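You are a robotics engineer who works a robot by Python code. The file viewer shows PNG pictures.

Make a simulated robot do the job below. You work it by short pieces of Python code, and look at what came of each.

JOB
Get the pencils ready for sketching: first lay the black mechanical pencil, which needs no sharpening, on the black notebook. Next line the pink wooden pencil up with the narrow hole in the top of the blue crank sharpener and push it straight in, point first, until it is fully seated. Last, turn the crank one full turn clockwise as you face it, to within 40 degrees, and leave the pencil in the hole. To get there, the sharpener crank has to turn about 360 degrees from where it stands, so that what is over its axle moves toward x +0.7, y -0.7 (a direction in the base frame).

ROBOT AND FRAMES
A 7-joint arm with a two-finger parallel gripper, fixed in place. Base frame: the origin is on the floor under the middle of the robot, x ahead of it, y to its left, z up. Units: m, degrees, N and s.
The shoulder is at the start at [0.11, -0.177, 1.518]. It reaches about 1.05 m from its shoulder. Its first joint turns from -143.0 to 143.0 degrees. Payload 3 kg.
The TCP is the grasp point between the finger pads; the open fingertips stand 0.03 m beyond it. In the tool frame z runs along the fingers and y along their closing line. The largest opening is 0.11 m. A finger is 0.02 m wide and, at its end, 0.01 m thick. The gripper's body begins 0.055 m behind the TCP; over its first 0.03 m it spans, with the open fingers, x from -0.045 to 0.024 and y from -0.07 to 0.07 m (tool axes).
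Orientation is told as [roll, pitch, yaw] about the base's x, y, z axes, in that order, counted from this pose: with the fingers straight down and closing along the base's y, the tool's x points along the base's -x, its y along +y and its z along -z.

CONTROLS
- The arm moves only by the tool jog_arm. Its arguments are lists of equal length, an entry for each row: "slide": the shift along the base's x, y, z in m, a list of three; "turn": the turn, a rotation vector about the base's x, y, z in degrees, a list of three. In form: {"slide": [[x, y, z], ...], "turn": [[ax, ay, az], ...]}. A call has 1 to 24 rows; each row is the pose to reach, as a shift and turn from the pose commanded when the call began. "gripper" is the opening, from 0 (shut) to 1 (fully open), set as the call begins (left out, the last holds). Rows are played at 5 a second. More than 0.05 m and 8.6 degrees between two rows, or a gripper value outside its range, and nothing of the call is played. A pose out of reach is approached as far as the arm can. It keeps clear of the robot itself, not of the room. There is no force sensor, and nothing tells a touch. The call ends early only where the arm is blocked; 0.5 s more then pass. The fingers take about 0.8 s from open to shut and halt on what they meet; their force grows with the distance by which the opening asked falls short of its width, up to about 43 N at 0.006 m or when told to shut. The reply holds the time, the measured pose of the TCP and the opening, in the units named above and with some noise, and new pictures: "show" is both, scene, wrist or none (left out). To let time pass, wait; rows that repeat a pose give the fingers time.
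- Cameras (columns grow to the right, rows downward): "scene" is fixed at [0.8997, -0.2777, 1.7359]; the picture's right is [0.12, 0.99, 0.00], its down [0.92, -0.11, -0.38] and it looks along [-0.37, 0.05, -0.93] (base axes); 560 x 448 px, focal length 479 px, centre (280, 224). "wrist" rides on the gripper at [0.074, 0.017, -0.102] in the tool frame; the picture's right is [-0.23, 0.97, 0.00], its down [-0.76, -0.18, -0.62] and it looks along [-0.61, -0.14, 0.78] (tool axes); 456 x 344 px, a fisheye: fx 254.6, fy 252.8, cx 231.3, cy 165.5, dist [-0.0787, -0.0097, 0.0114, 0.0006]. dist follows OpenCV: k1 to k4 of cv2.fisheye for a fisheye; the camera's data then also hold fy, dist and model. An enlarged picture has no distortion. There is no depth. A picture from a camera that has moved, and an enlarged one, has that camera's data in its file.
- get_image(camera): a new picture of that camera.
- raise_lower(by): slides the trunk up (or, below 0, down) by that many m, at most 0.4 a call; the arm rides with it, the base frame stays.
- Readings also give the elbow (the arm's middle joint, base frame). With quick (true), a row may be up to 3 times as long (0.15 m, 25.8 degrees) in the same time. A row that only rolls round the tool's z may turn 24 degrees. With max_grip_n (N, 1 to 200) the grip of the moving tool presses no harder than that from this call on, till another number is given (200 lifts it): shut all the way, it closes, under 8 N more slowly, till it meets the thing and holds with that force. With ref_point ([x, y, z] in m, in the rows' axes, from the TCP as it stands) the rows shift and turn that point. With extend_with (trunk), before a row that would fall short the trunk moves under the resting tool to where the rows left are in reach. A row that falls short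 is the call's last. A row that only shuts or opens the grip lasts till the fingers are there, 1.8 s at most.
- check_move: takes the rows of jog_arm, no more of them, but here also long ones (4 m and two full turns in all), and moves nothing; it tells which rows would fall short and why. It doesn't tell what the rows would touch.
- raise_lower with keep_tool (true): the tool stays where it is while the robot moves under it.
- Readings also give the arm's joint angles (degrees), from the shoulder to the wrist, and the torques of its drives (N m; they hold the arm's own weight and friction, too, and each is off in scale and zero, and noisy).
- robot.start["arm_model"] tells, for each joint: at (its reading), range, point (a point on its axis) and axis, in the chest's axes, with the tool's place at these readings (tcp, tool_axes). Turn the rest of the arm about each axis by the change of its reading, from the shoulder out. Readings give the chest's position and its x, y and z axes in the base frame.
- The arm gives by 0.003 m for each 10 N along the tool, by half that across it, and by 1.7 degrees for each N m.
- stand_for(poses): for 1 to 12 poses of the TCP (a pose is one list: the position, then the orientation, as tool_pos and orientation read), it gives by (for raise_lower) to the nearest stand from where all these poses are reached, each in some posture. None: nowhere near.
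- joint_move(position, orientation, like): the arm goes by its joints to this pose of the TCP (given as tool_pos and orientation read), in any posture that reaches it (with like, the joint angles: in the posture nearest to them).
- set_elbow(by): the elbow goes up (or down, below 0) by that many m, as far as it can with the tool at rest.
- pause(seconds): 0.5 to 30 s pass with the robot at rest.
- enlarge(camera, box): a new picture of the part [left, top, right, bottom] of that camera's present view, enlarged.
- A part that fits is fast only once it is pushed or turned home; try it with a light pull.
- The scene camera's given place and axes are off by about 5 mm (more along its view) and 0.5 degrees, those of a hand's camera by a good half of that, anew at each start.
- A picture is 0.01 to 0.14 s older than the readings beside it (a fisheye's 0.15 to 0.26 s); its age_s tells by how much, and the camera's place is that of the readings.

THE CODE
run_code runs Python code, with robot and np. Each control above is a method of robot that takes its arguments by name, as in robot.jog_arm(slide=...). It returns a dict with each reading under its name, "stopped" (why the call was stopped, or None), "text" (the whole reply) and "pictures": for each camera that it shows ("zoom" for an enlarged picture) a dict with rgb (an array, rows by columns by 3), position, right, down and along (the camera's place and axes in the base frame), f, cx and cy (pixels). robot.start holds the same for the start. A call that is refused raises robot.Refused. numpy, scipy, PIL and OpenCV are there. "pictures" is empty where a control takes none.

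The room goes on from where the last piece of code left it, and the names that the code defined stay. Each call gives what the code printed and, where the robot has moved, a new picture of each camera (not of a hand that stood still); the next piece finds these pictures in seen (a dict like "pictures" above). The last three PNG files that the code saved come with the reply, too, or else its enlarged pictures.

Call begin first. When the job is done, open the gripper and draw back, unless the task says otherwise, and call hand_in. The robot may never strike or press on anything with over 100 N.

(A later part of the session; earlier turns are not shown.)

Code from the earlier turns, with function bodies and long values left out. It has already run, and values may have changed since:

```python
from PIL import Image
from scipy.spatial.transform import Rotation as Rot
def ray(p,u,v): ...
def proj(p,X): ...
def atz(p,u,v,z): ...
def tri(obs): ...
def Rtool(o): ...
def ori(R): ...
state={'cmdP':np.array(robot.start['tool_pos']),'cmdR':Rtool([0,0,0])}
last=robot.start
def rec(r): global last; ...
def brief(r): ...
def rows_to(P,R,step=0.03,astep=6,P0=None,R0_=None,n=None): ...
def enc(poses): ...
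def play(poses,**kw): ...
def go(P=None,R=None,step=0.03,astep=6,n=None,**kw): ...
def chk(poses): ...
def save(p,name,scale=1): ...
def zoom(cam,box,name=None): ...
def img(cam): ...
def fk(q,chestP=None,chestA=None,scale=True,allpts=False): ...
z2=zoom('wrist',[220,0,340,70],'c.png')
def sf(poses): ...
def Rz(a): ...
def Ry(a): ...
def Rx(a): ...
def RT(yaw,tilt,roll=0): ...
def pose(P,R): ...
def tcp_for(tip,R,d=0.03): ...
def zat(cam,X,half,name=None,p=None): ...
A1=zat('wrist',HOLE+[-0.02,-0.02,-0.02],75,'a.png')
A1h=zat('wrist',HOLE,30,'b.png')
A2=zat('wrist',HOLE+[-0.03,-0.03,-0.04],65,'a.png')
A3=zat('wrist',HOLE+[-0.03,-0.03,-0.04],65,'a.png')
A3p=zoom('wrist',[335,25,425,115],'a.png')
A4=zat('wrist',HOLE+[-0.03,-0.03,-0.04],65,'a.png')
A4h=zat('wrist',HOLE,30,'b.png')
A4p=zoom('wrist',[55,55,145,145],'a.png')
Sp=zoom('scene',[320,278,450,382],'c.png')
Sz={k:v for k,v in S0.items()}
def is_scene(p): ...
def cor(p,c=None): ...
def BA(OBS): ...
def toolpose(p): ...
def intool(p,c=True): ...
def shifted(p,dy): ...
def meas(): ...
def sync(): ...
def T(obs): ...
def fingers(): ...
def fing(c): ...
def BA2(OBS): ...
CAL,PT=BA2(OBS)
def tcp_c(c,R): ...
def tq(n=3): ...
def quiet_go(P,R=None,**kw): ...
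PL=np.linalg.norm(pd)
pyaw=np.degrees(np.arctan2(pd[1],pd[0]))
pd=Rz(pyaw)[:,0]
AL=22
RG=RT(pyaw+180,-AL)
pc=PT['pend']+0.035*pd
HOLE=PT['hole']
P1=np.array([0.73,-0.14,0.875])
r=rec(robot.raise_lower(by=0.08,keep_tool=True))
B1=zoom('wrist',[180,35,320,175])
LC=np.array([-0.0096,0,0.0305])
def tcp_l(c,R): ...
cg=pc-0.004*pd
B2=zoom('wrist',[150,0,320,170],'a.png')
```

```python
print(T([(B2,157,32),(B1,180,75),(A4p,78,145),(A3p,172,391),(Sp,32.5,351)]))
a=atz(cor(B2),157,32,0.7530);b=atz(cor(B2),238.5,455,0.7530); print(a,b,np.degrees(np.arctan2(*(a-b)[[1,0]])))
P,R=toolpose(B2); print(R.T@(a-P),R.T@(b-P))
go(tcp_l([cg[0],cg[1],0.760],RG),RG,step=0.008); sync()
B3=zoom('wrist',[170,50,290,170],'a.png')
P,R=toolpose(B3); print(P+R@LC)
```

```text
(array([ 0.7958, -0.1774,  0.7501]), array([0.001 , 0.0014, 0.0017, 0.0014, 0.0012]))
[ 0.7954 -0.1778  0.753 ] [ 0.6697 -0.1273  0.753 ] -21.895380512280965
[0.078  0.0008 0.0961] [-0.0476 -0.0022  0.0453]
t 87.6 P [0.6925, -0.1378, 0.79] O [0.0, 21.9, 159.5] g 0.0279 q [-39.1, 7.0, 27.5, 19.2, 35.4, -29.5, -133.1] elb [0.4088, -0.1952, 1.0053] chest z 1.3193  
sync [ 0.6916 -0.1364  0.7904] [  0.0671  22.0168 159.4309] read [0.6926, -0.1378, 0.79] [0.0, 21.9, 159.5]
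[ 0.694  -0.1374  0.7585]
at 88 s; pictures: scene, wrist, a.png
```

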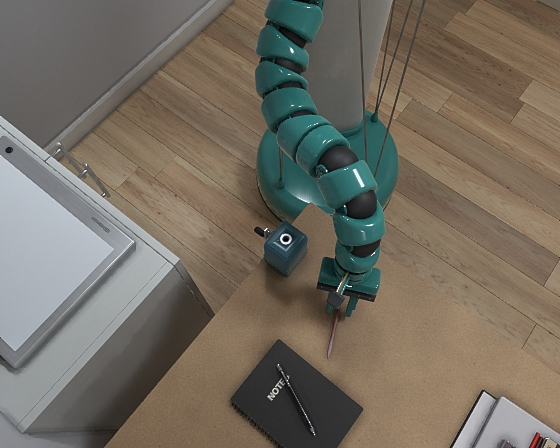

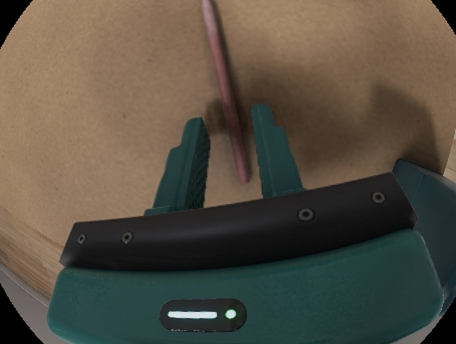

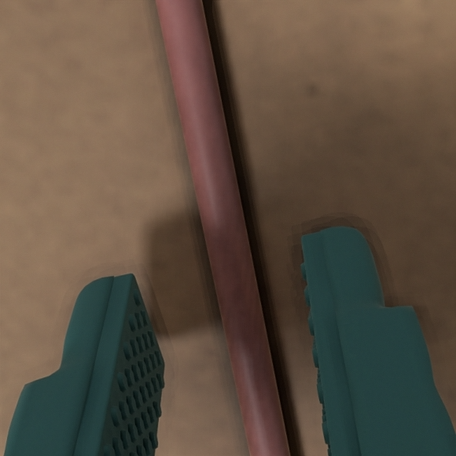

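```python
RG=RT(180-21.7,-AL)
P,R=toolpose(B3)
for u,v in ((180,2),(268,454)): print(R.T@(atz(cor(B3),u,v,0.752)-P))
quiet_go(state['cmdP']+[0,-0.001,0],RG,n=2)
base=tq(); print(base)
for i in range(12):
    r=quiet_go(state['cmdP']+[0,0,-0.0012],n=1); t=tq(2); P,R=meas()
    print(round(state['cmdP'][2],4),(P+R@LC),r['tool_pos'][2],(t-base).round(2))
    if t[1]-base[1]<-0.9: break
B4=zoom('wrist',[170,50,290,170],'a.png')
```

```text
[0.0431 0.0016 0.0588]
[-0.0331 -0.      0.028 ]
[-0.81   11.8633  8.2233  2.4567 -0.5833  0.12   -0.1433]
0.7892 [ 0.6946 -0.1386  0.7583] 0.7897 [ 0.02 -0.19  0.36 -0.02  0.    0.06 -0.01]
0.788 [ 0.6941 -0.1384  0.7568] 0.7876 [ 0.02 -0.08 -0.01  0.08 -0.    0.04  0.  ]
0.7868 [ 0.6948 -0.1383  0.7545] 0.7863 [ 0.02 -0.16  0.14  0.08 -0.01  0.06  0.  ]
0.7856 [ 0.6948 -0.1403  0.7538] 0.7869 [ 0.01 -0.2   0.05  0.12  0.    0.08 -0.01]
0.7844 [ 0.6949 -0.1399  0.7517] 0.7854 [-0.   -0.16  0.24  0.06 -0.    0.07 -0.01]
0.7832 [ 0.6953 -0.1397  0.752 ] 0.7832 [ 0.12  0.31 -0.04  0.22 -0.    0.05 -0.03]
0.782 [ 0.6941 -0.1393  0.7502] 0.7814 [ 0.09 -0.06  0.09  0.1   0.01  0.08 -0.  ]
0.7808 [ 0.6943 -0.1386  0.7492] 0.7816 [-0.35 -0.7  -0.94 -0.1   0.21 -0.02  0.01]
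0.7796 [ 0.6944 -0.1387  0.7491] 0.7816 [ 0.44 -7.4  -2.47 -5.5   0.27 -1.77  0.01]
at 104 s; pictures: scene, wrist, a.png
```

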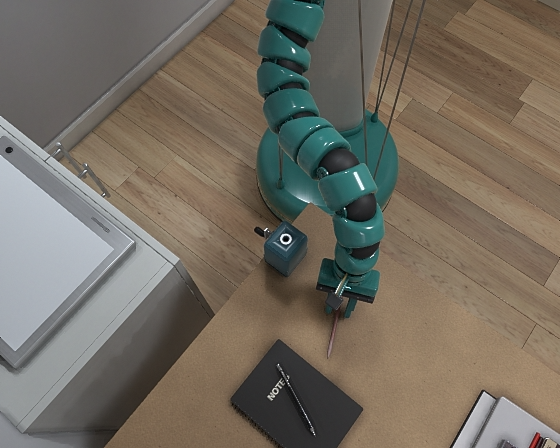

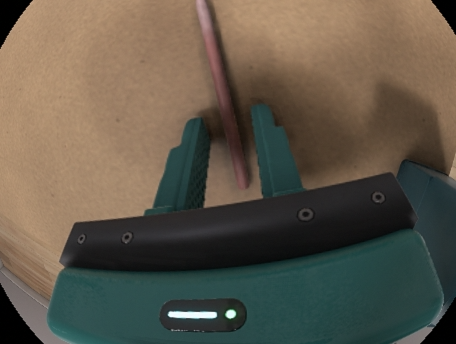

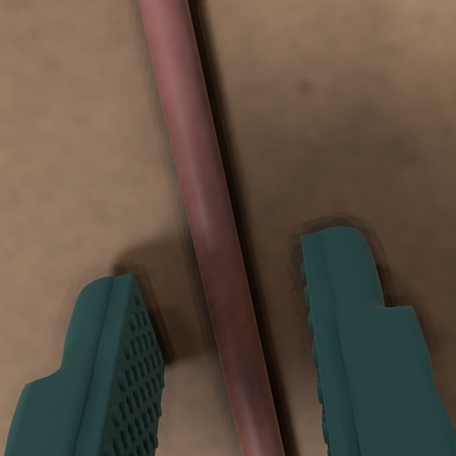

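```python
quiet_go(state['cmdP']+[0,0,0.0018],n=1); print(tq(2)-base)
go(gripper=0,max_grip_n=25); print(tq(2)-base,last['grip_width'])
B5=zoom('wrist',[150,0,320,170],'a.png')
go(state['cmdP']+[0,0,0.03],step=0.008); r=sync(); print(r['grip_width'])
B6=zoom('wrist',[150,0,320,170],'b.png')
```

```text
[ 0.05   -0.0583  0.0567  0.2683 -0.0217  0.07    0.0233]
t 106.7 P [0.6921, -0.1389, 0.7824] O [-0.2, 21.9, 158.1] g 0.0059 q [-39.6, 7.0, 27.1, 18.8, 34.5, -29.0, -132.1] elb [0.4091, -0.1946, 1.0011] chest z 1.3185  
[-0.03    0.0967  0.0567  0.1983 -0.0367  0.075  -0.0217] 0.0059
t 108.9 P [0.6935, -0.1396, 0.8104] O [-0.1, 21.9, 158.1] g 0.0059 q [-37.1, 7.3, 27.8, 20.3, 36.3, -30.8, -131.4] elb [0.4145, -0.2023, 1.0136] chest z 1.3186  
sync [ 0.6915 -0.139   0.8104] [ -0.2372  21.9795 158.068 ] read [0.6937, -0.1395, 0.8103] [-0.2, 21.9, 158.1]
0.0059
at 109 s; pictures: scene, wrist, a.png, b.png
```

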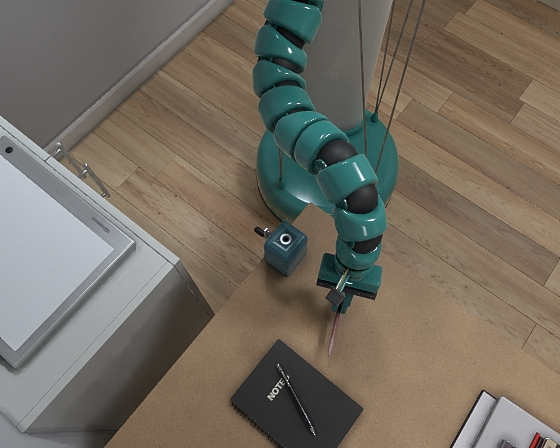

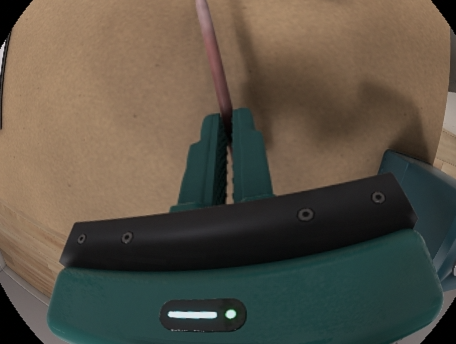

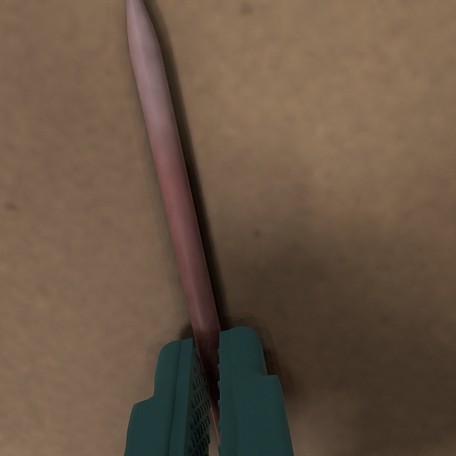

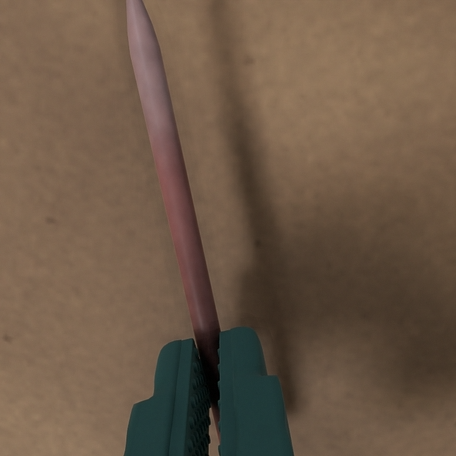

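```python
B6t=zoom('wrist',[150,0,260,50],'a.png')
TIP=np.array([0.0916,0,0.0682])
for psi in (60,75):
    RI=RT(psi,90-AL)
    Pi=HOLE+[0,0,0.03]-RI@TIP; print(psi,Pi)
    path=[(np.array([0.70,-0.14,0.90]),RG),(np.array([0.68,-0.16,0.97]),RT(125,10)),(np.array([0.63,-0.21,1.01]),RT(95,42)),(Pi,RI),(Pi-[0,0,0.05],RI),(Pi-[0,0,0.10],RI)]
    chk(path)
```

```text
60 [ 0.5567 -0.2591  1.0001]
would fall short: row 2, 3, 4 (row 2: joint 3, 6 at its end (1 is at the shoulder); short by 0.029 m and 17.0 degrees; another posture of the arm reaches the last pose; with extend_with the robot looks for a place from which the rows are in reach)
75 [ 0.5636 -0.262   1.0001]
would fall short: row 2, 3, 4 (row 2: joint 3, 6 at its end (1 is at the shoulder); short by 0.029 m and 17.0 degrees; another posture of the arm reaches the last pose; with extend_with the robot looks for a place from which the rows are in reach)
at 109 s; pictures: scene, wrist, a.png
```

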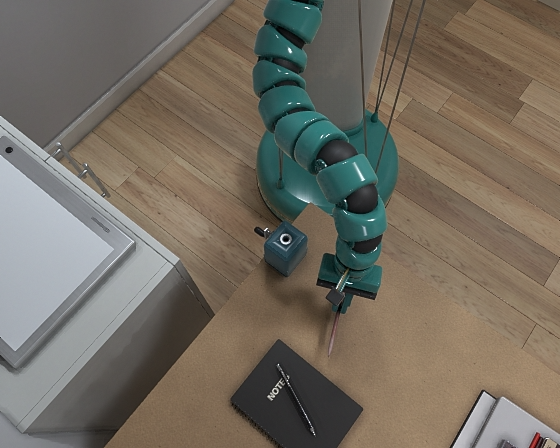

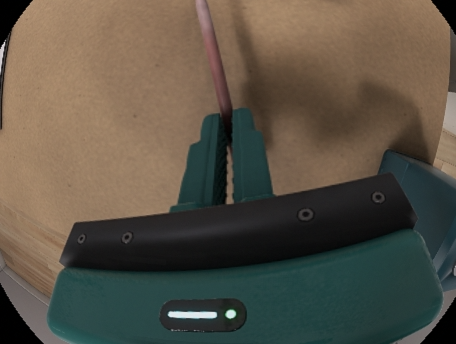

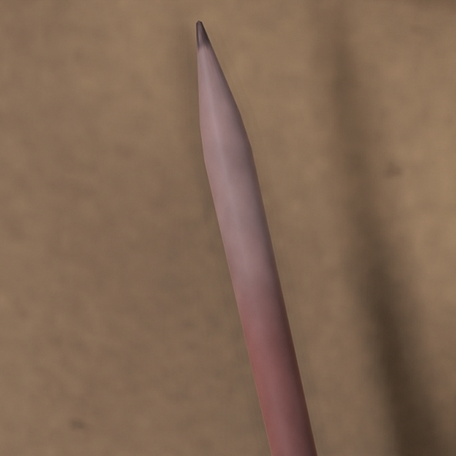

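```python
go([0.70,-0.14,0.85],RG,step=0.015)
r=rec(robot.raise_lower(by=0.14)); brief(r); sync()
for psi in (45,60,75):
    RI=RT(psi,90-AL)
    Pi=HOLE+[0,0,0.03]-RI@TIP; print(psi,Pi)
    path=[(np.array([0.68,-0.16,0.99]),RT(125,10)),(np.array([0.63,-0.21,1.01]),RT(95,42)),(Pi,RI),(Pi-[0,0,0.05],RI),(Pi-[0,0,0.10],RI)]
    chk(path)
```

```text
t 110.5 P [0.7023, -0.1408, 0.8511] O [0.2, 22.2, 158.3] g 0.0059 q [-35.3, 8.5, 28.6, 21.3, 37.6, -32.8, -132.3] elb [0.4239, -0.2041, 1.0379] chest z 1.3186  
t 112.8 P [0.7025, -0.1404, 0.9899] O [0.2, 22.2, 158.4] g 0.0059 q [-35.9, 8.4, 29.0, 21.1, 38.3, -32.7, -132.2] elb [0.4242, -0.203, 1.1798] chest z 1.4578  
sync [ 0.7017 -0.1386  0.99  ] [  0.0661  22.1404 158.2939] read [0.7024, -0.1402, 0.9903] [0.2, 22.2, 158.3]
45 [ 0.5507 -0.2545  1.0001]
every row is in reach
60 [ 0.5567 -0.2591  1.0001]
every row is in reach
75 [ 0.5636 -0.262   1.0001]
every row is in reach
at 113 s; pictures: scene, wrist
```

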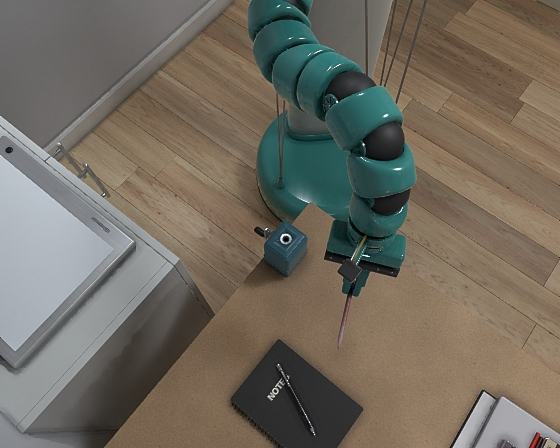

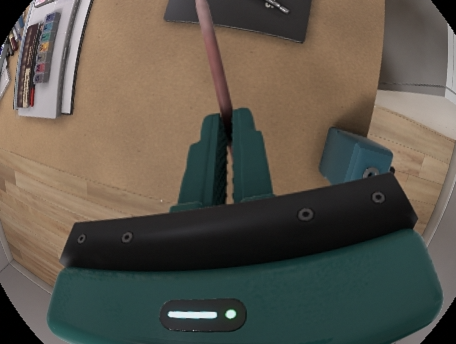

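```python
PSI=75
RI=RT(PSI,90-AL); Pi=HOLE+[0,0,0.03]-RI@TIP
go([0.68,-0.16,0.99],RT(125,10),astep=5)
S10=zat('scene',state['cmdP']+state['cmdR']@np.array([0.045,0,0.05]),45); C10=img('wrist')
go([0.63,-0.21,1.01],RT(95,42),astep=5)
go(Pi+[0,0,0.005],RI,astep=5); r=sync(); print(r['grip_width'],Pi)
C1=zoom('wrist',[150,0,260,50],'a.png')
S11=zat('scene',HOLE+[0,0,0.075],45,'b.png')
```

```text
t 115.8 P [0.6795, -0.1628, 0.991] O [0.1, -10.2, 125.2] g 0.0059 q [-37.6, 16.1, 29.7, 11.1, 45.2, -37.4, -124.6] elb [0.4823, -0.1962, 1.2273] chest z 1.4542  
t 118.1 P [0.6308, -0.2126, 1.0106] O [0.1, -41.9, 95.3] g 0.0059 q [-18.0, 13.3, 30.5, 11.3, 84.6, -38.5, -102.5] elb [0.4281, -0.3339, 1.1978] chest z 1.4551  
t 119.9 P [0.5641, -0.2633, 1.0073] O [-0.5, -68.3, 75.6] g 0.0059 q [2.3, 7.0, 27.9, 13.6, 117.7, -34.9, -97.2] elb [0.2952, -0.4094, 1.122] chest z 1.4552  
sync [ 0.564  -0.2633  1.0064] [ -0.737  -68.2393  75.9097] read [0.563, -0.2625, 1.0057] [-0.4, -68.2, 75.6]
0.0059 [ 0.5636 -0.262   1.0001]
at 120 s; pictures: scene, wrist, a.png, b.png
```

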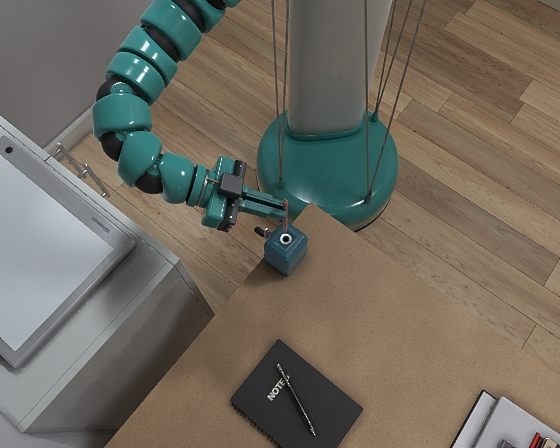

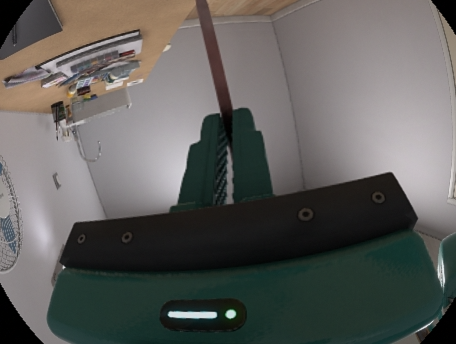

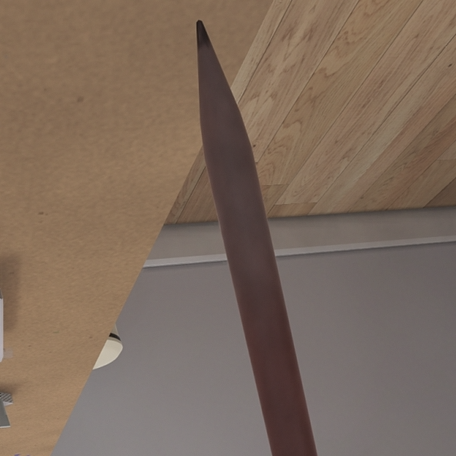

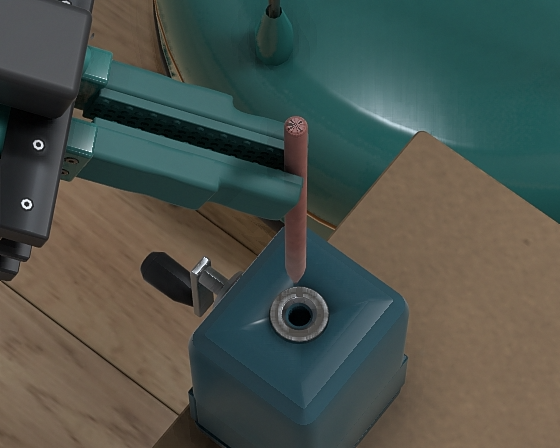

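```python
S12=zat('scene',HOLE+[0,0,0.08],37,'a.png')
C2=zoom('wrist',[150,0,320,170],'b.png')
tip,e=T([(C1,199,21),(S11,294.5,286)]); print('tip',tip,e,tip-HOLE)
def plane(p,a,b):
    q=cor(p); o,d1=ray(q,*a); _,d2=ray(q,*b); n=np.cross(d1,d2); return o,n/np.linalg.norm(n)
o,n=plane(C1,(199,21),(293.5,455)); so,sd=ray(cor(S11),296,125); end=so+sd*((o-so)@n)/(sd@n); print('end',end,end-tip,np.linalg.norm(end-tip))
P,R=toolpose(C1); print('tip in tool',R.T@(tip-P),'end',R.T@(end-P),'model tip',P+R@TIP, 'model dir',R@np.array([np.cos(np.radians(22)),0,np.sin(np.radians(22))]))
print(proj(cor(S11),HOLE))
```

```text
tip [ 0.5729 -0.2359  0.8969] [0.001 0.001] [ 0.0018 -0.0018  0.0373]
end [ 0.5713 -0.2361  1.0365] [-0.0015 -0.0002  0.1396] 0.13960283028345105
tip in tool [ 0.091  -0.001   0.0673] end [-0.0384 -0.0003  0.015 ] model tip [ 0.5721 -0.235   0.896 ] model dir [ 0.0057  0.0029 -1.    ]
[299.2807 312.9506]
at 120 s; pictures: a.png, b.png
```

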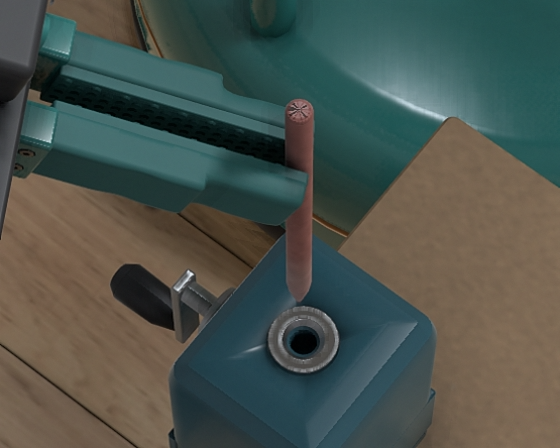

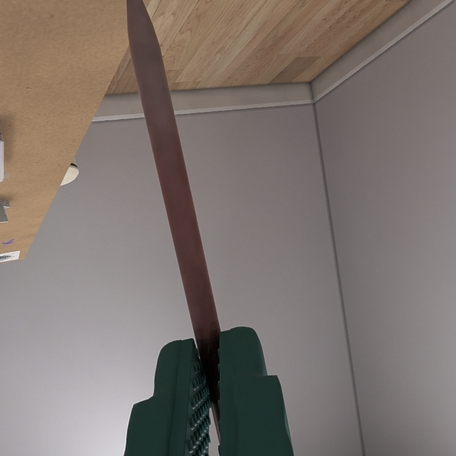

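```python
TIP=np.array([0.0912,-0.0005,0.0678]); 
dirT=np.array([0.091+0.0384,-0.0004,0.0673-0.015]); dirT/=np.linalg.norm(dirT)
dw=RI@dirT; print(dw)
RI=Rot.from_rotvec(np.cross(dw,[0,0,-1])).as_matrix()@RI; print(RI@dirT)
go(HOLE+[0,0,0.006]-RI@TIP,RI,step=0.008); robot.pause(seconds=0.5)
C3=zoom('wrist',[150,0,250,30],'a.png')
S13=zat('scene',HOLE+[0,0,0.06],37,'b.png')
P,R=toolpose(C3); print(P+R@TIP-HOLE,R@dirT,proj(cor(C3),HOLE))
```

```text
[ 0.0028 -0.0006 -1.    ]
[ 0. -0. -1.]
t 121.6 P [0.5646, -0.2631, 0.9753] O [1.3, -68.0, 73.5] g 0.0059 q [1.4, 7.2, 26.4, 12.2, 113.5, -34.9, -101.5] elb [0.3034, -0.4022, 1.1105] chest z 1.4552  
[-0.0006 -0.0009  0.005 ] [-0.0073  0.0001 -0.9999] [204.1894   7.8914]
at 122 s; pictures: scene, wrist, a.png, b.png
```

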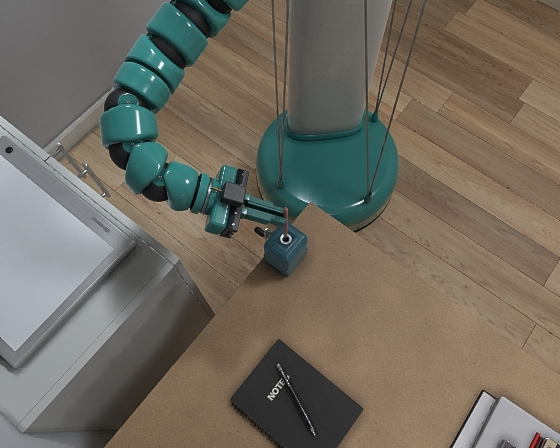

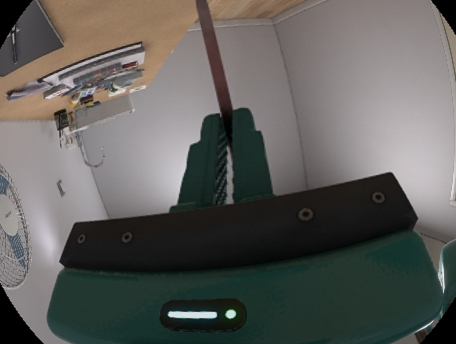

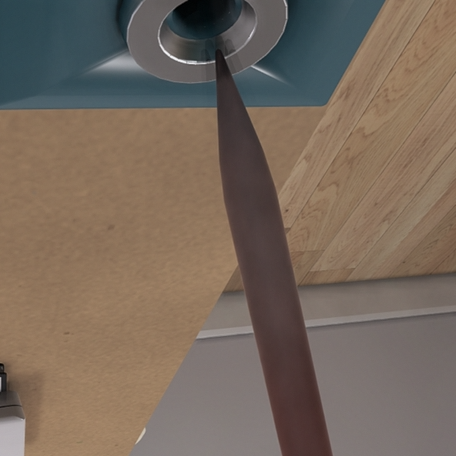

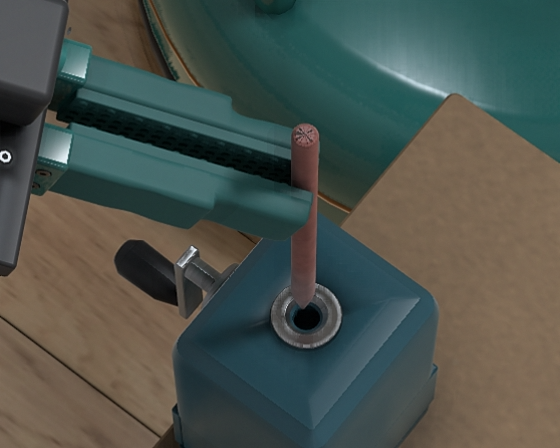

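```python
def jac(q,pt):
    P,R=fk(q); X=P+R@pt; J=np.zeros((6,7))
    for i in range(7):
        q2=np.array(q,float); q2[i]+=0.01; P2,R2=fk(q2)
        J[:3,i]=((P2+R2@pt)-X)/np.radians(0.01); J[3:,i]=Rot.from_matrix(R2@R.T).as_rotvec()/np.radians(0.01)
    return J
def force(dt,pt):
    J=jac(last['joint angles'],pt)[:3]; w=1/np.array([0.15,0.3,0.25,0.2,0.05,0.07,0.03])
    F=np.linalg.lstsq(J.T*w[:,None],-dt*w,rcond=None)[0]; return F
quiet_go(state['cmdP']+[0.0005,0.0007,-0.003],n=2)
base=tq(); print(base)
for i in range(7):
    r=quiet_go(state['cmdP']+[0,0,-0.004],n=2); t=tq(2); P,R=meas(); F=force(t-base,TIP)
    print((P+R@TIP-HOLE)*1000,(t-base).round(2),F.round(1))
    if np.linalg.norm(F)>3: break
C4=zoom('wrist',[150,0,260,70],'a.png')
S14=zat('scene',HOLE+[0,0,0.05],37,'b.png')
```

```text
[-0.7933 10.9733  7.25    2.14    2.2467 -0.3167 -0.1567]
[ 0.164  -0.5521 -0.8763] [0.   0.13 0.09 0.07 0.01 0.04 0.02] [-0.   0.1 -0.1]
[-0.0487  0.6992 -5.7855] [-0.03  0.06 -0.08  0.25 -0.03 -0.06  0.01] [ 0.1 -0.1 -0. ]
[-0.0696  0.646  -9.5616] [-0.06  0.42  0.08  0.1  -0.03 -0.01  0.01] [ 0.   0.1 -0.1]
[ -0.7134   0.2047 -13.5889] [ 0.03  0.03  0.05  0.13 -0.03 -0.02  0.  ] [ 0.  0. -0.]
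[ -0.4788   0.3737 -18.0624] [ 0.06  0.1  -0.11  0.02 -0.02 -0.05  0.01] [ 0.1  0.  -0.1]
[ -0.1957   0.2594 -20.7771] [ 0.01  0.15  0.15  0.06 -0.04 -0.02  0.02] [ 0.1  0.1 -0.1]
[ -0.4278  -0.1522 -25.0386] [-0.02  0.11  0.06  0.16 -0.05 -0.09  0.02] [ 0.1  0.  -0.1]
at 137 s; pictures: scene, wrist, a.png, b.png
```

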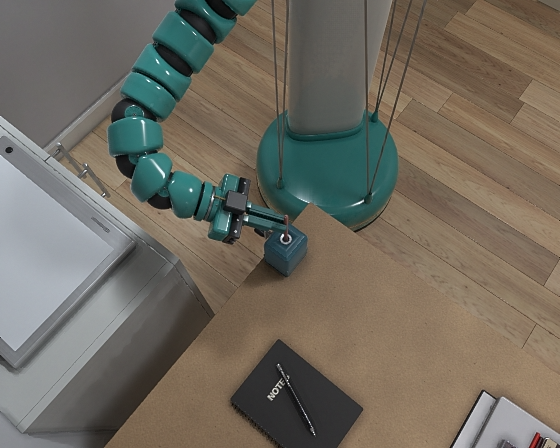

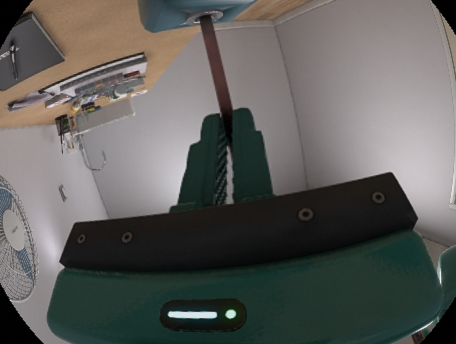

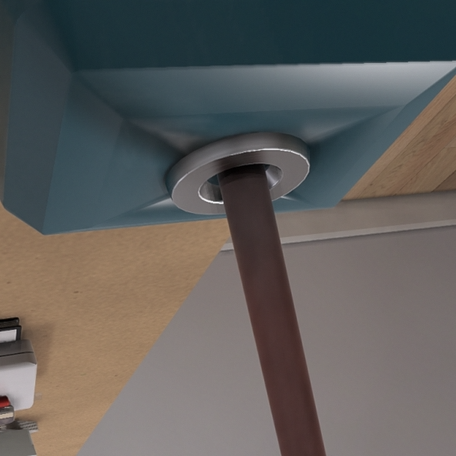

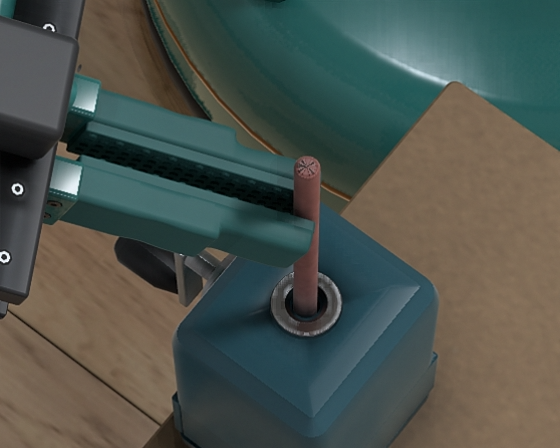

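```python
base=tq(); print(base)
for i in range(14):
    r=quiet_go(state['cmdP']+[0,0,-0.0025],n=1); t=tq(2); P,R=meas(); F=force(t-base,TIP)
    print(round((state['cmdP']+RI@TIP-HOLE)[2]*1000,1),(P+R@TIP-HOLE)*1000,(t-base).round(2),F.round(1),last['grip_width'])
    if np.linalg.norm(F)>2.5: break
C5=zoom('wrist',[150,0,290,140],'a.png')
S15=zat('scene',HOLE+[0,0,0.04],37,'b.png')
```

```text
[-0.78   11.16    7.3067  2.26    2.2233 -0.36   -0.1433]
-27.5 [ -0.6912   1.1529 -27.7128] [-0.05 -0.24  0.04 -0.05 -0.03 -0.03 -0.01] [ 0.  -0.   0.1] 0.0059
-30.0 [ -0.0631   0.0712 -29.8396] [-0.01 -0.11 -0.03  0.17 -0.03 -0.07 -0.  ] [ 0.1 -0.  -0. ] 0.0059
-32.5 [ -0.1698   1.5998 -32.6933] [-0.01 -0.47  0.1   0.07 -0.05 -0.04 -0.01] [ 0.1 -0.   0.1] 0.0059
-35.0 [ -0.5992  -0.1002 -34.5258] [ 0.02 -0.01 -0.03  0.16 -0.06 -0.05 -0.01] [0.1 0.  0. ] 0.0059
-37.5 [ -1.4021   0.5912 -38.6781] [ 0.05 -2.6  -0.01 -1.17 -0.58  0.16  0.02] [0.4 0.1 1.7] 0.0059
-40.0 [ -1.069    1.7181 -37.8473] [ -0.1  -12.03  -1.39  -5.96  -2.51   1.74   0.01] [ 0.1 -0.6  9.4] 0.0059
at 147 s; pictures: scene, wrist, a.png, b.png
```

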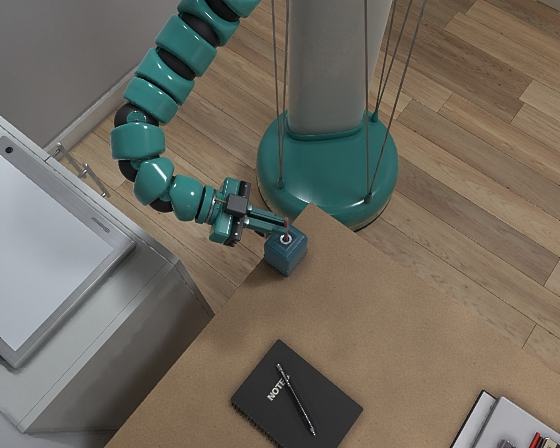

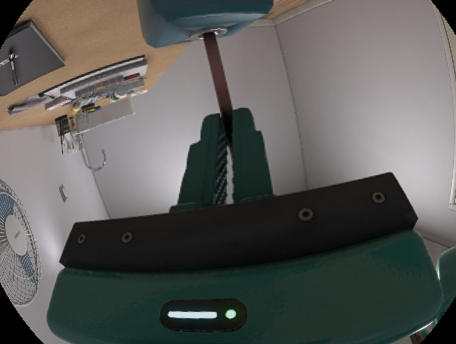

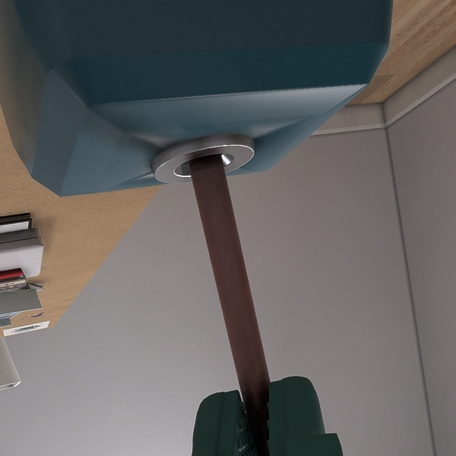

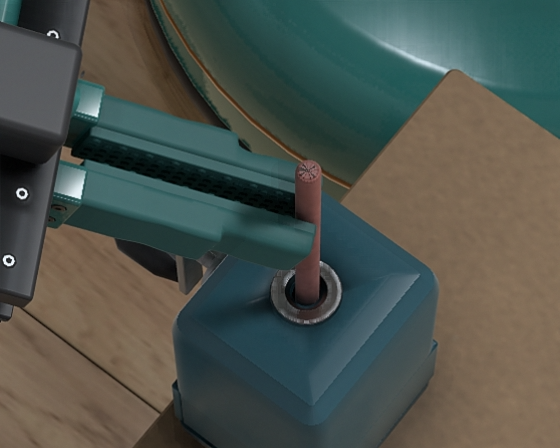

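```python
ims=[]
def ringz(name=None): return zoom('wrist',[180,5,240,65],name)
ims.append(ringz())
for i in range(6):
    r=quiet_go(state['cmdP']+[0,0,-0.001],n=1); t=tq(2); P,R=meas(); F=force(t-base,TIP)
    print(round((state['cmdP']+RI@TIP-HOLE)[2]*1000,1),(P+R@TIP-HOLE)*1000,(t-base).round(2),F.round(1),last['grip_width'])
    ims.append(ringz())
    if np.linalg.norm(F)>18: break
Image.fromarray(np.hstack([ims[0]['rgb'],ims[-1]['rgb']])).save('a.png')
S16=zat('scene',HOLE+[0,0,0.04],37,'b.png')
```

```text
-41.0 [  1.1945   0.8599 -37.2083] [ -0.26 -14.3   -1.43  -7.33  -3.13   2.62  -0.03] [-0.4 -0.6 11.8] 0.0059
-42.0 [  1.2073   0.9706 -37.1812] [ -0.22 -14.15  -1.18  -7.33  -3.12   2.64  -0.02] [-0.3 -0.5 11.7] 0.0059
-43.0 [  1.9877   0.9237 -36.8111] [ -0.1  -18.3   -1.4   -9.7   -4.08   4.18  -0.08] [-1.  -0.4 15.7] 0.0059
-44.0 [  2.0224   1.0229 -36.8944] [ -0.13 -18.1   -1.41  -9.75  -4.08   3.9   -0.08] [-0.7 -0.3 15.4] 0.0059
-45.0 [  1.2318   2.2759 -37.518 ] [  0.11 -20.43  -0.86 -10.96  -4.63   4.74  -0.09] [-0.9  0.2 17.2] 0.0063
-46.0 [  1.3108   2.5729 -39.0987] [  0.05 -21.96  -1.26 -11.64  -4.83   4.5   -0.04] [-0.5 -0.2 17.9] 0.0061
at 156 s; pictures: scene, wrist, a.png, b.png
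```

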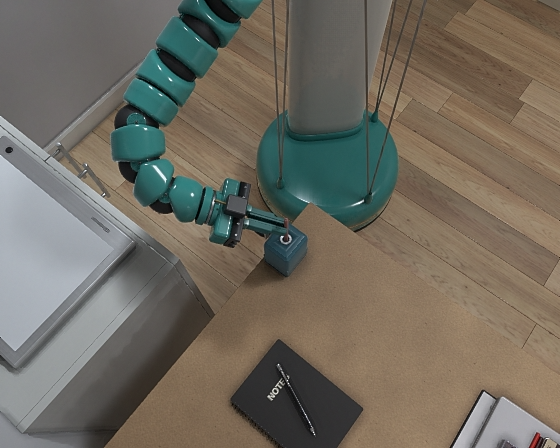

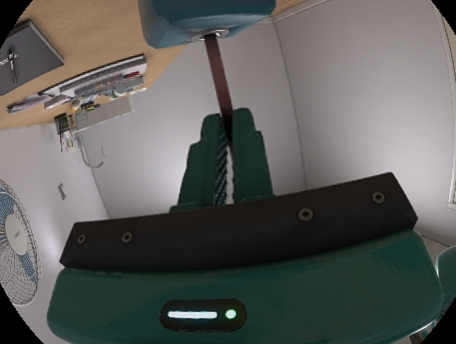

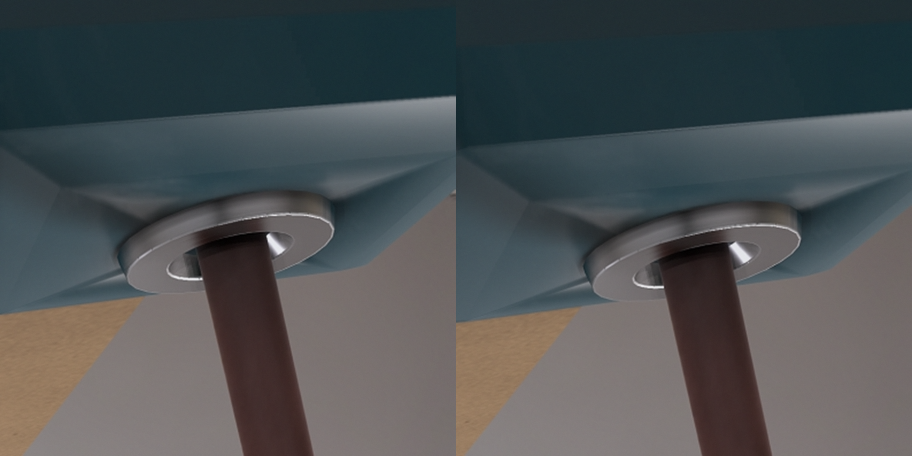

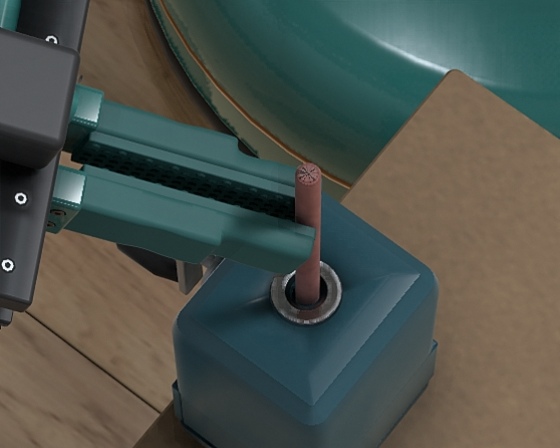

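```python
for dz in (0.003,0.003,0.002,0.0015,0.001,0.001,0.001):
    r=quiet_go(state['cmdP']+[0,0,dz],n=1); t=tq(2); P,R=meas(); F=force(t-base,TIP)
    print(round((state['cmdP']+RI@TIP-HOLE)[2]*1000,1),(P+R@TIP-HOLE)*1000,(t-base).round(2),F.round(1),last['grip_width'])
    if F[2]<-2.5: break
ims.append(ringz())
Image.fromarray(np.hstack([ims[0]['rgb'],ims[-1]['rgb']])).save('a.png')
S17=zat('scene',HOLE+[0,0,0.04],37,'b.png')
```

```text
-43.0 [ -0.0975   2.2859 -39.4046] [  0.09 -13.49  -0.63  -6.97  -3.02   2.56  -0.02] [-0.1  0.1 10.9] 0.0061
-40.0 [ -1.2643   0.9265 -38.4116] [ 0.13 -4.4   0.46 -1.67 -1.05  0.96 -0.01] [-0.1  0.4  3.4] 0.0061
-38.0 [ -0.4107  -0.2414 -38.6471] [-0.08 -0.2  -0.08 -0.01 -0.13 -0.15  0.  ] [ 0.2 -0.1  0.1] 0.0061
-36.5 [ -0.2693   0.1969 -36.8396] [ 0.03  0.16 -0.32  0.2  -0.08 -0.06 -0.02] [ 0.  -0.1  0.1] 0.0061
-35.5 [ -0.7147   0.3228 -34.6187] [-0.02  0.02 -0.15  0.09 -0.06 -0.03  0.01] [ 0.  -0.1  0.1] 0.0061
-34.5 [ -0.7259   0.3257 -34.6145] [-0.12 -0.02 -0.16  0.01 -0.05  0.03 -0.  ] [-0.1 -0.1  0.2] 0.0061
-33.5 [  0.1158   0.6339 -34.515 ] [ 0.02 -0.04 -0.23  0.11 -0.03 -0.06  0.01] [ 0.1 -0.1  0. ] 0.0061
at 166 s; pictures: scene, wrist, a.png, b.png
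```

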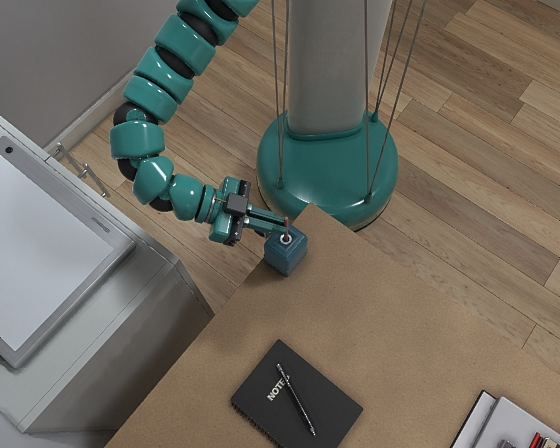

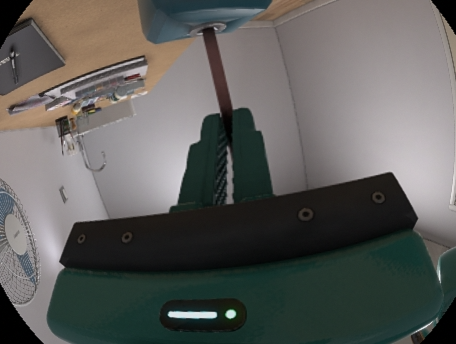

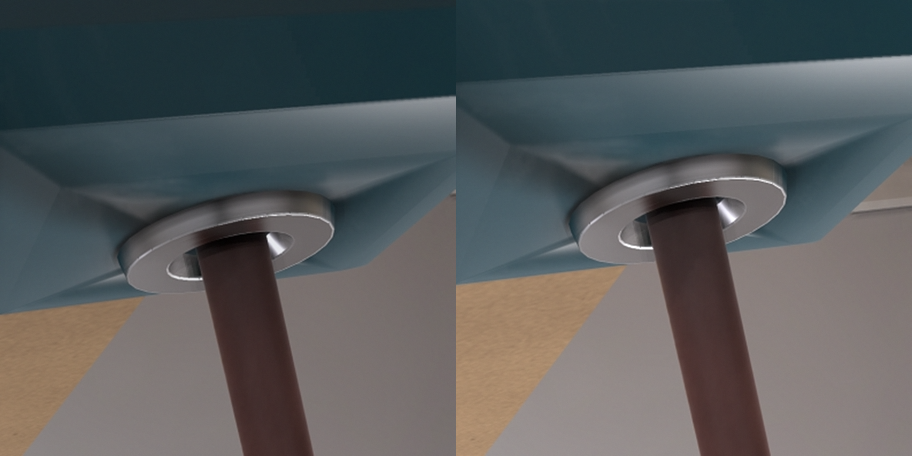

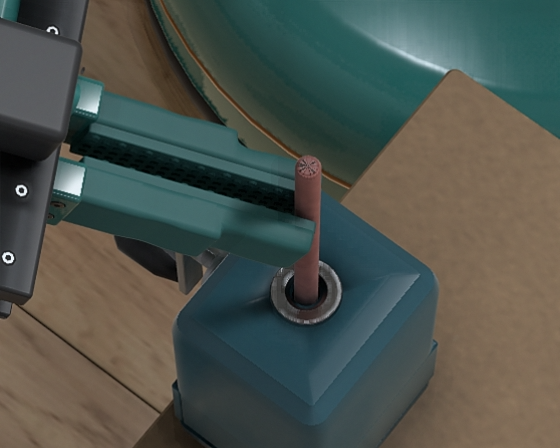

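```python
def crop(p,c,h,gam=0.45,s=456):
    a=p['rgb'][int(c[1]-h):int(c[1]+h),int(c[0]-h):int(c[0]+h)].astype(float)/255
    a=np.clip(a*2.5,0,1)**gam
    return np.array(Image.fromarray((a*255).astype(np.uint8)).resize((s,s),Image.BICUBIC))
Image.fromarray(np.hstack([crop(z2,(213,179),30),crop(A1h,(134,287),65),crop(A4h,(202,215),65)])).save('a.png')
print('arm top',T([(A1,166,248),(A3,211,277),(A4,226,264),(A2,190,260),(Sz,174,137)]))
print('knob end',T([(A2,163,97),(A1,115,172),(A3,126,234),(A4,296,187)]))
save(A3,'b.png',2);save(A2,'c.png',2)
```

```text
arm top (array([ 0.5349, -0.2699,  0.8309]), array([0.0007, 0.0012, 0.0007, 0.0007, 0.0005]))
knob end (array([ 0.513 , -0.2914,  0.791 ]), array([0.0006, 0.0009, 0.0009, 0.0005]))
at 166 s; pictures: a.png, b.png, c.png
```

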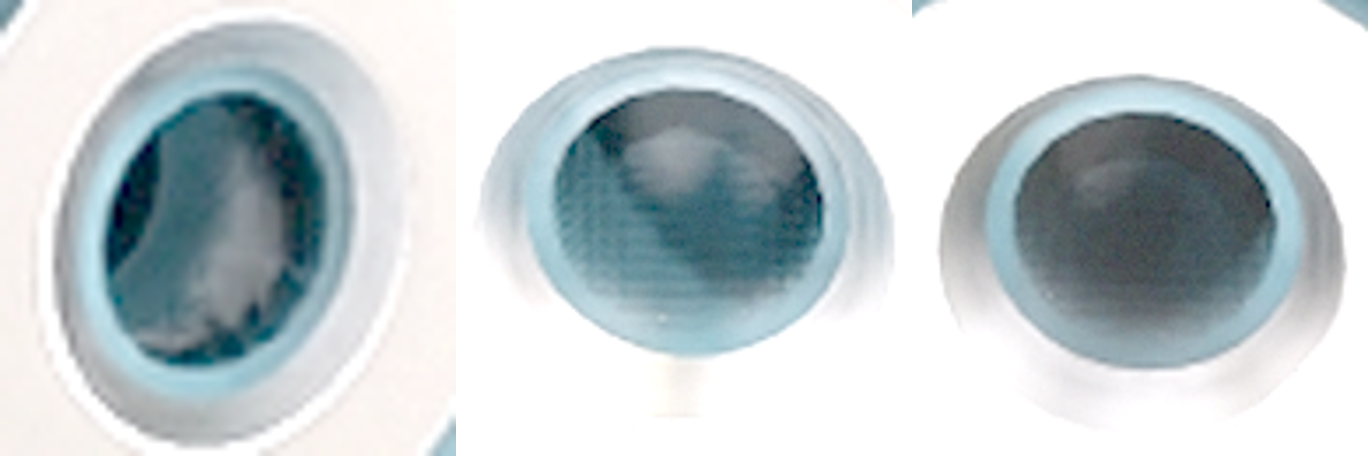

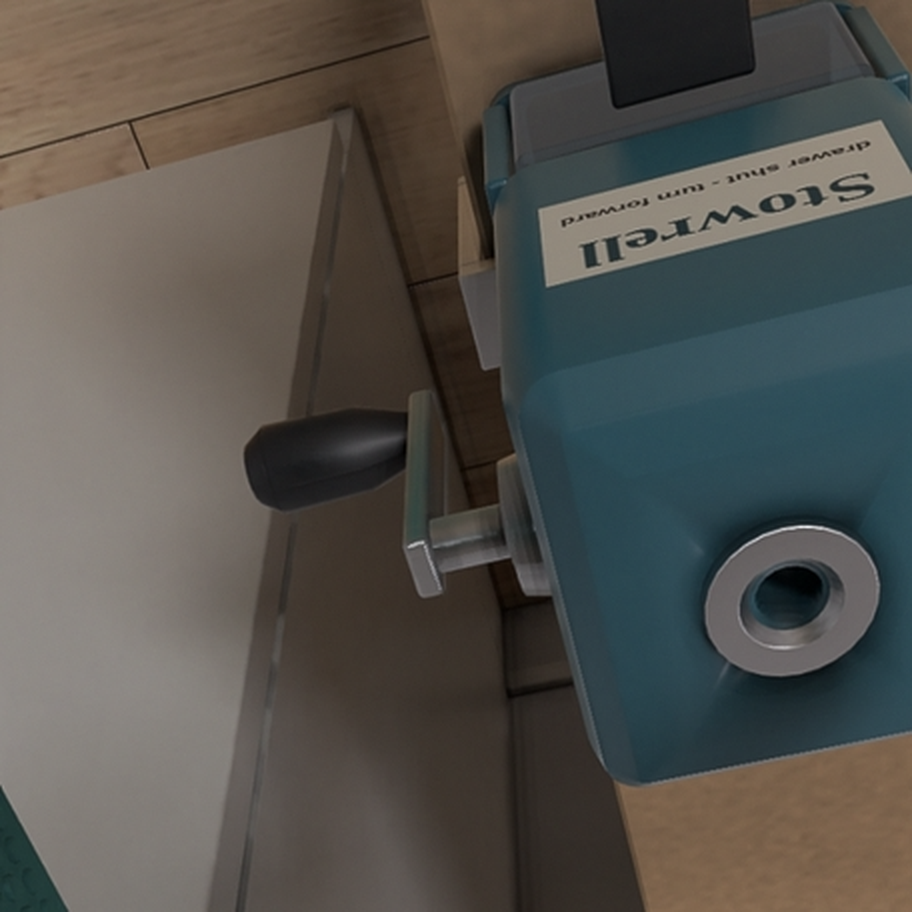

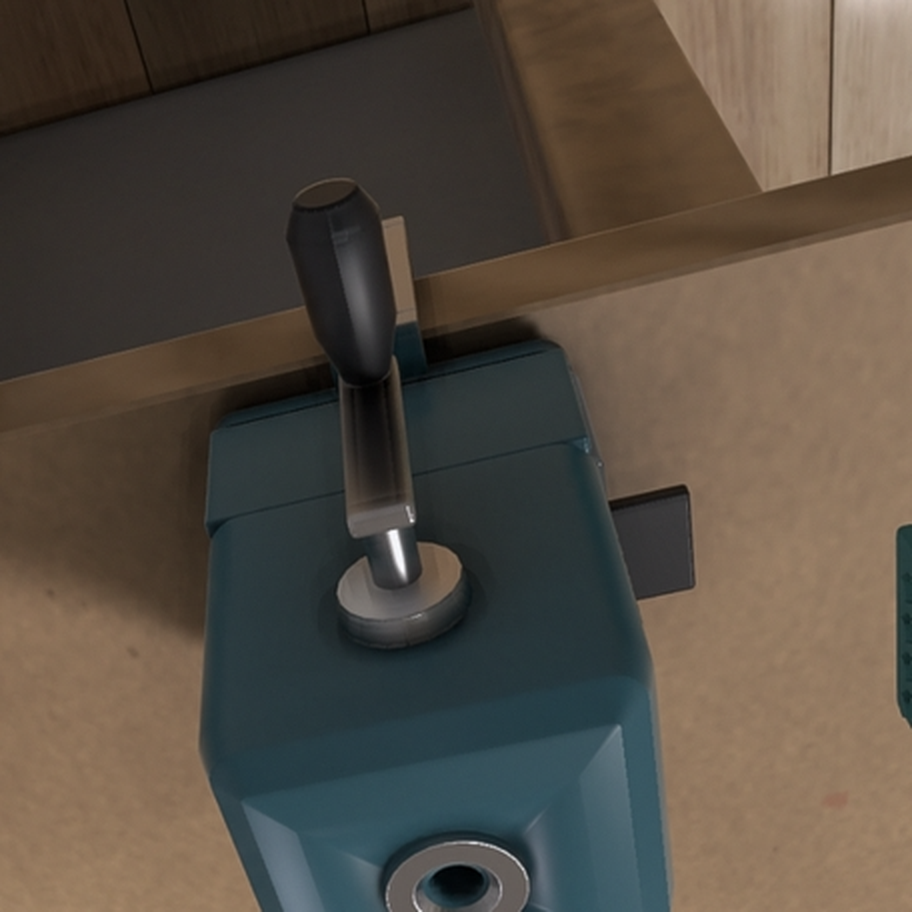

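```python
for dz in (-0.003,-0.002,-0.0015,-0.001,-0.001,-0.001):
    r=quiet_go(state['cmdP']+[0,0,dz],n=1); t=tq(2); P,R=meas(); F=force(t-base,TIP)
    print(round((state['cmdP']+RI@TIP-HOLE)[2]*1000,1),(P+R@TIP-HOLE)*1000,F.round(1),last['grip_width'])
    if F[2]>5: break
quiet_go(state['cmdP']+[0,0,0.0012],n=1); print(force(tq(2)-base,TIP))
S18=zat('scene',HOLE+[0,0,0.04],37)
go(gripper=0.12); go(gripper=0.3); robot.pause(seconds=0.5)
h=Rz(PSI)[:,0]
go(state['cmdP']-0.035*h+[0,0,0.01],step=0.008); sync()
C6=zoom('wrist',[150,0,310,160],'a.png')
S19=zat('scene',HOLE+[0,0,0.04],37,'b.png')
```

```text
-36.5 [ -0.3135   0.6905 -37.1106] [ 0.1 -0.   0. ] 0.0061
-38.5 [ -0.9281   0.0937 -37.0066] [ 0.1 -0.1 -0. ] 0.0061
-40.0 [ -0.4155   0.2349 -38.5983] [ 0.6 -0.4  3.3] 0.0061
-41.0 [ -0.2762   1.3915 -39.1913] [-0.2 -0.7  6.1] 0.0061
[ 0.7735 -0.3311  3.3661]
t 174.4 P [0.5645, -0.2613, 0.9292] O [0.8, -67.8, 73.9] g 0.013 q [1.0, 8.2, 23.9, 9.7, 106.1, -34.9, -110.0] elb [0.315, -0.393, 1.0945] chest z 1.4563  
t 175.2 P [0.5647, -0.2611, 0.9292] O [1.1, -67.8, 73.8] g 0.0332 q [1.0, 8.2, 23.9, 9.7, 106.1, -35.0, -110.0] elb [0.3121, -0.39, 1.0901] chest z 1.4563  
t 177.2 P [0.5542, -0.2965, 0.9402] O [1.0, -67.7, 73.7] g 0.0332 q [-3.1, 9.1, 27.6, 7.2, 108.1, -37.0, -114.5] elb [0.319, -0.4037, 1.1081] chest z 1.451  
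sync [ 0.5546 -0.2947  0.9381] [  1.1472 -67.6526  73.7329] read [0.5544, -0.2965, 0.9401] [1.1, -67.7, 73.6]
at 178 s; pictures: scene, wrist, a.png, b.png
```

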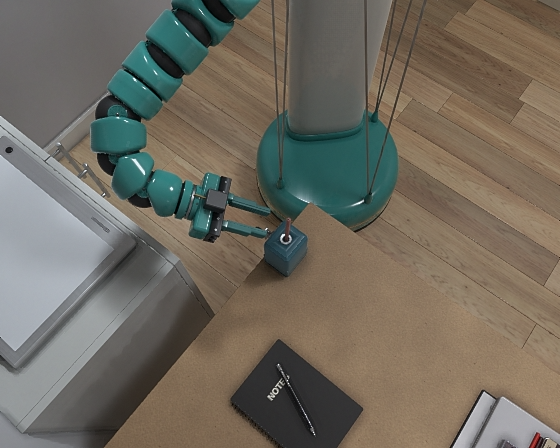

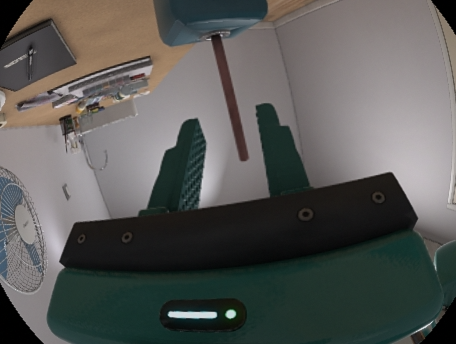

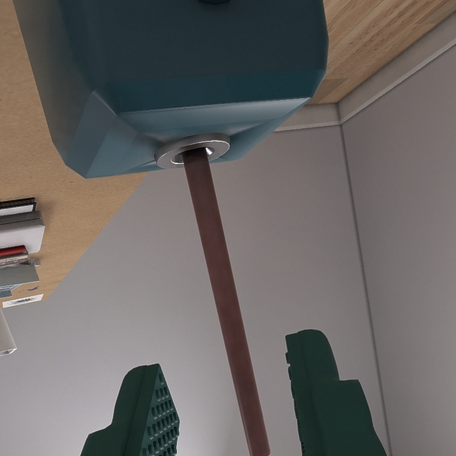

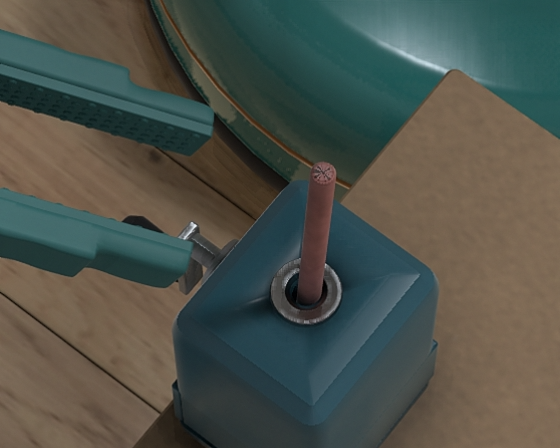

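```python
AX=np.array([0.513-0.5711,-0.2914+0.2341,0]); cy=np.degrees(np.arctan2(-AX[1],-AX[0])); print(cy,np.linalg.norm(AX)); AX/=np.linalg.norm(AX)
KE=np.array([0.513,-0.2914,0.791])
RC=RT(cy,50)
PAD=np.array([0,0,0.018])
K0=KE-0.007*AX
LAT=np.array([-AX[1],AX[0],0]); print(LAT)
circ=[(K0+0.035*(np.array([0,0,1])*(1-np.cos(a))-LAT*np.sin(a))-RC@PAD,RC) for a in np.radians(np.arange(0,361,30))]
pre=K0-RC@PAD-0.06*RC[:,2]; print(pre)
chk([(np.array([0.51,-0.33,0.93]),RT(60,60)),(pre+[0,0,0.03],RC),(pre,RC)]+circ)
go([0.51,-0.33,0.93],RT(60,60),step=0.02)
go(pre+[0,0,0.03],RC,step=0.02); sync()
D1=zat('wrist',[0.53,-0.275,0.815],55,'a.png')
```

```text
44.60280858444554 0.0816020833067392
[ 0.7022 -0.712   0.    ]
[ 0.4754 -0.3284  0.8411]
every row is in reach
t 178.7 P [0.5118, -0.3285, 0.931] O [0.2, -60.3, 59.8] g 0.0332 q [8.6, 2.6, 29.6, 15.2, 119.0, -29.8, -98.1] elb [0.2122, -0.4226, 1.1023] chest z 1.4553  
t 180.1 P [0.4758, -0.3295, 0.8726] O [0.4, -50.1, 44.4] g 0.0332 q [13.1, -2.5, 30.6, 20.5, 113.2, -21.2, -82.5] elb [0.1422, -0.4053, 1.0873] chest z 1.4509  
sync [ 0.4739 -0.3287  0.8727] [  0.3236 -50.0457  44.38  ] read [0.4759, -0.3293, 0.8728] [0.2, -50.1, 44.5]
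at 181 s; pictures: scene, wrist, a.png
```

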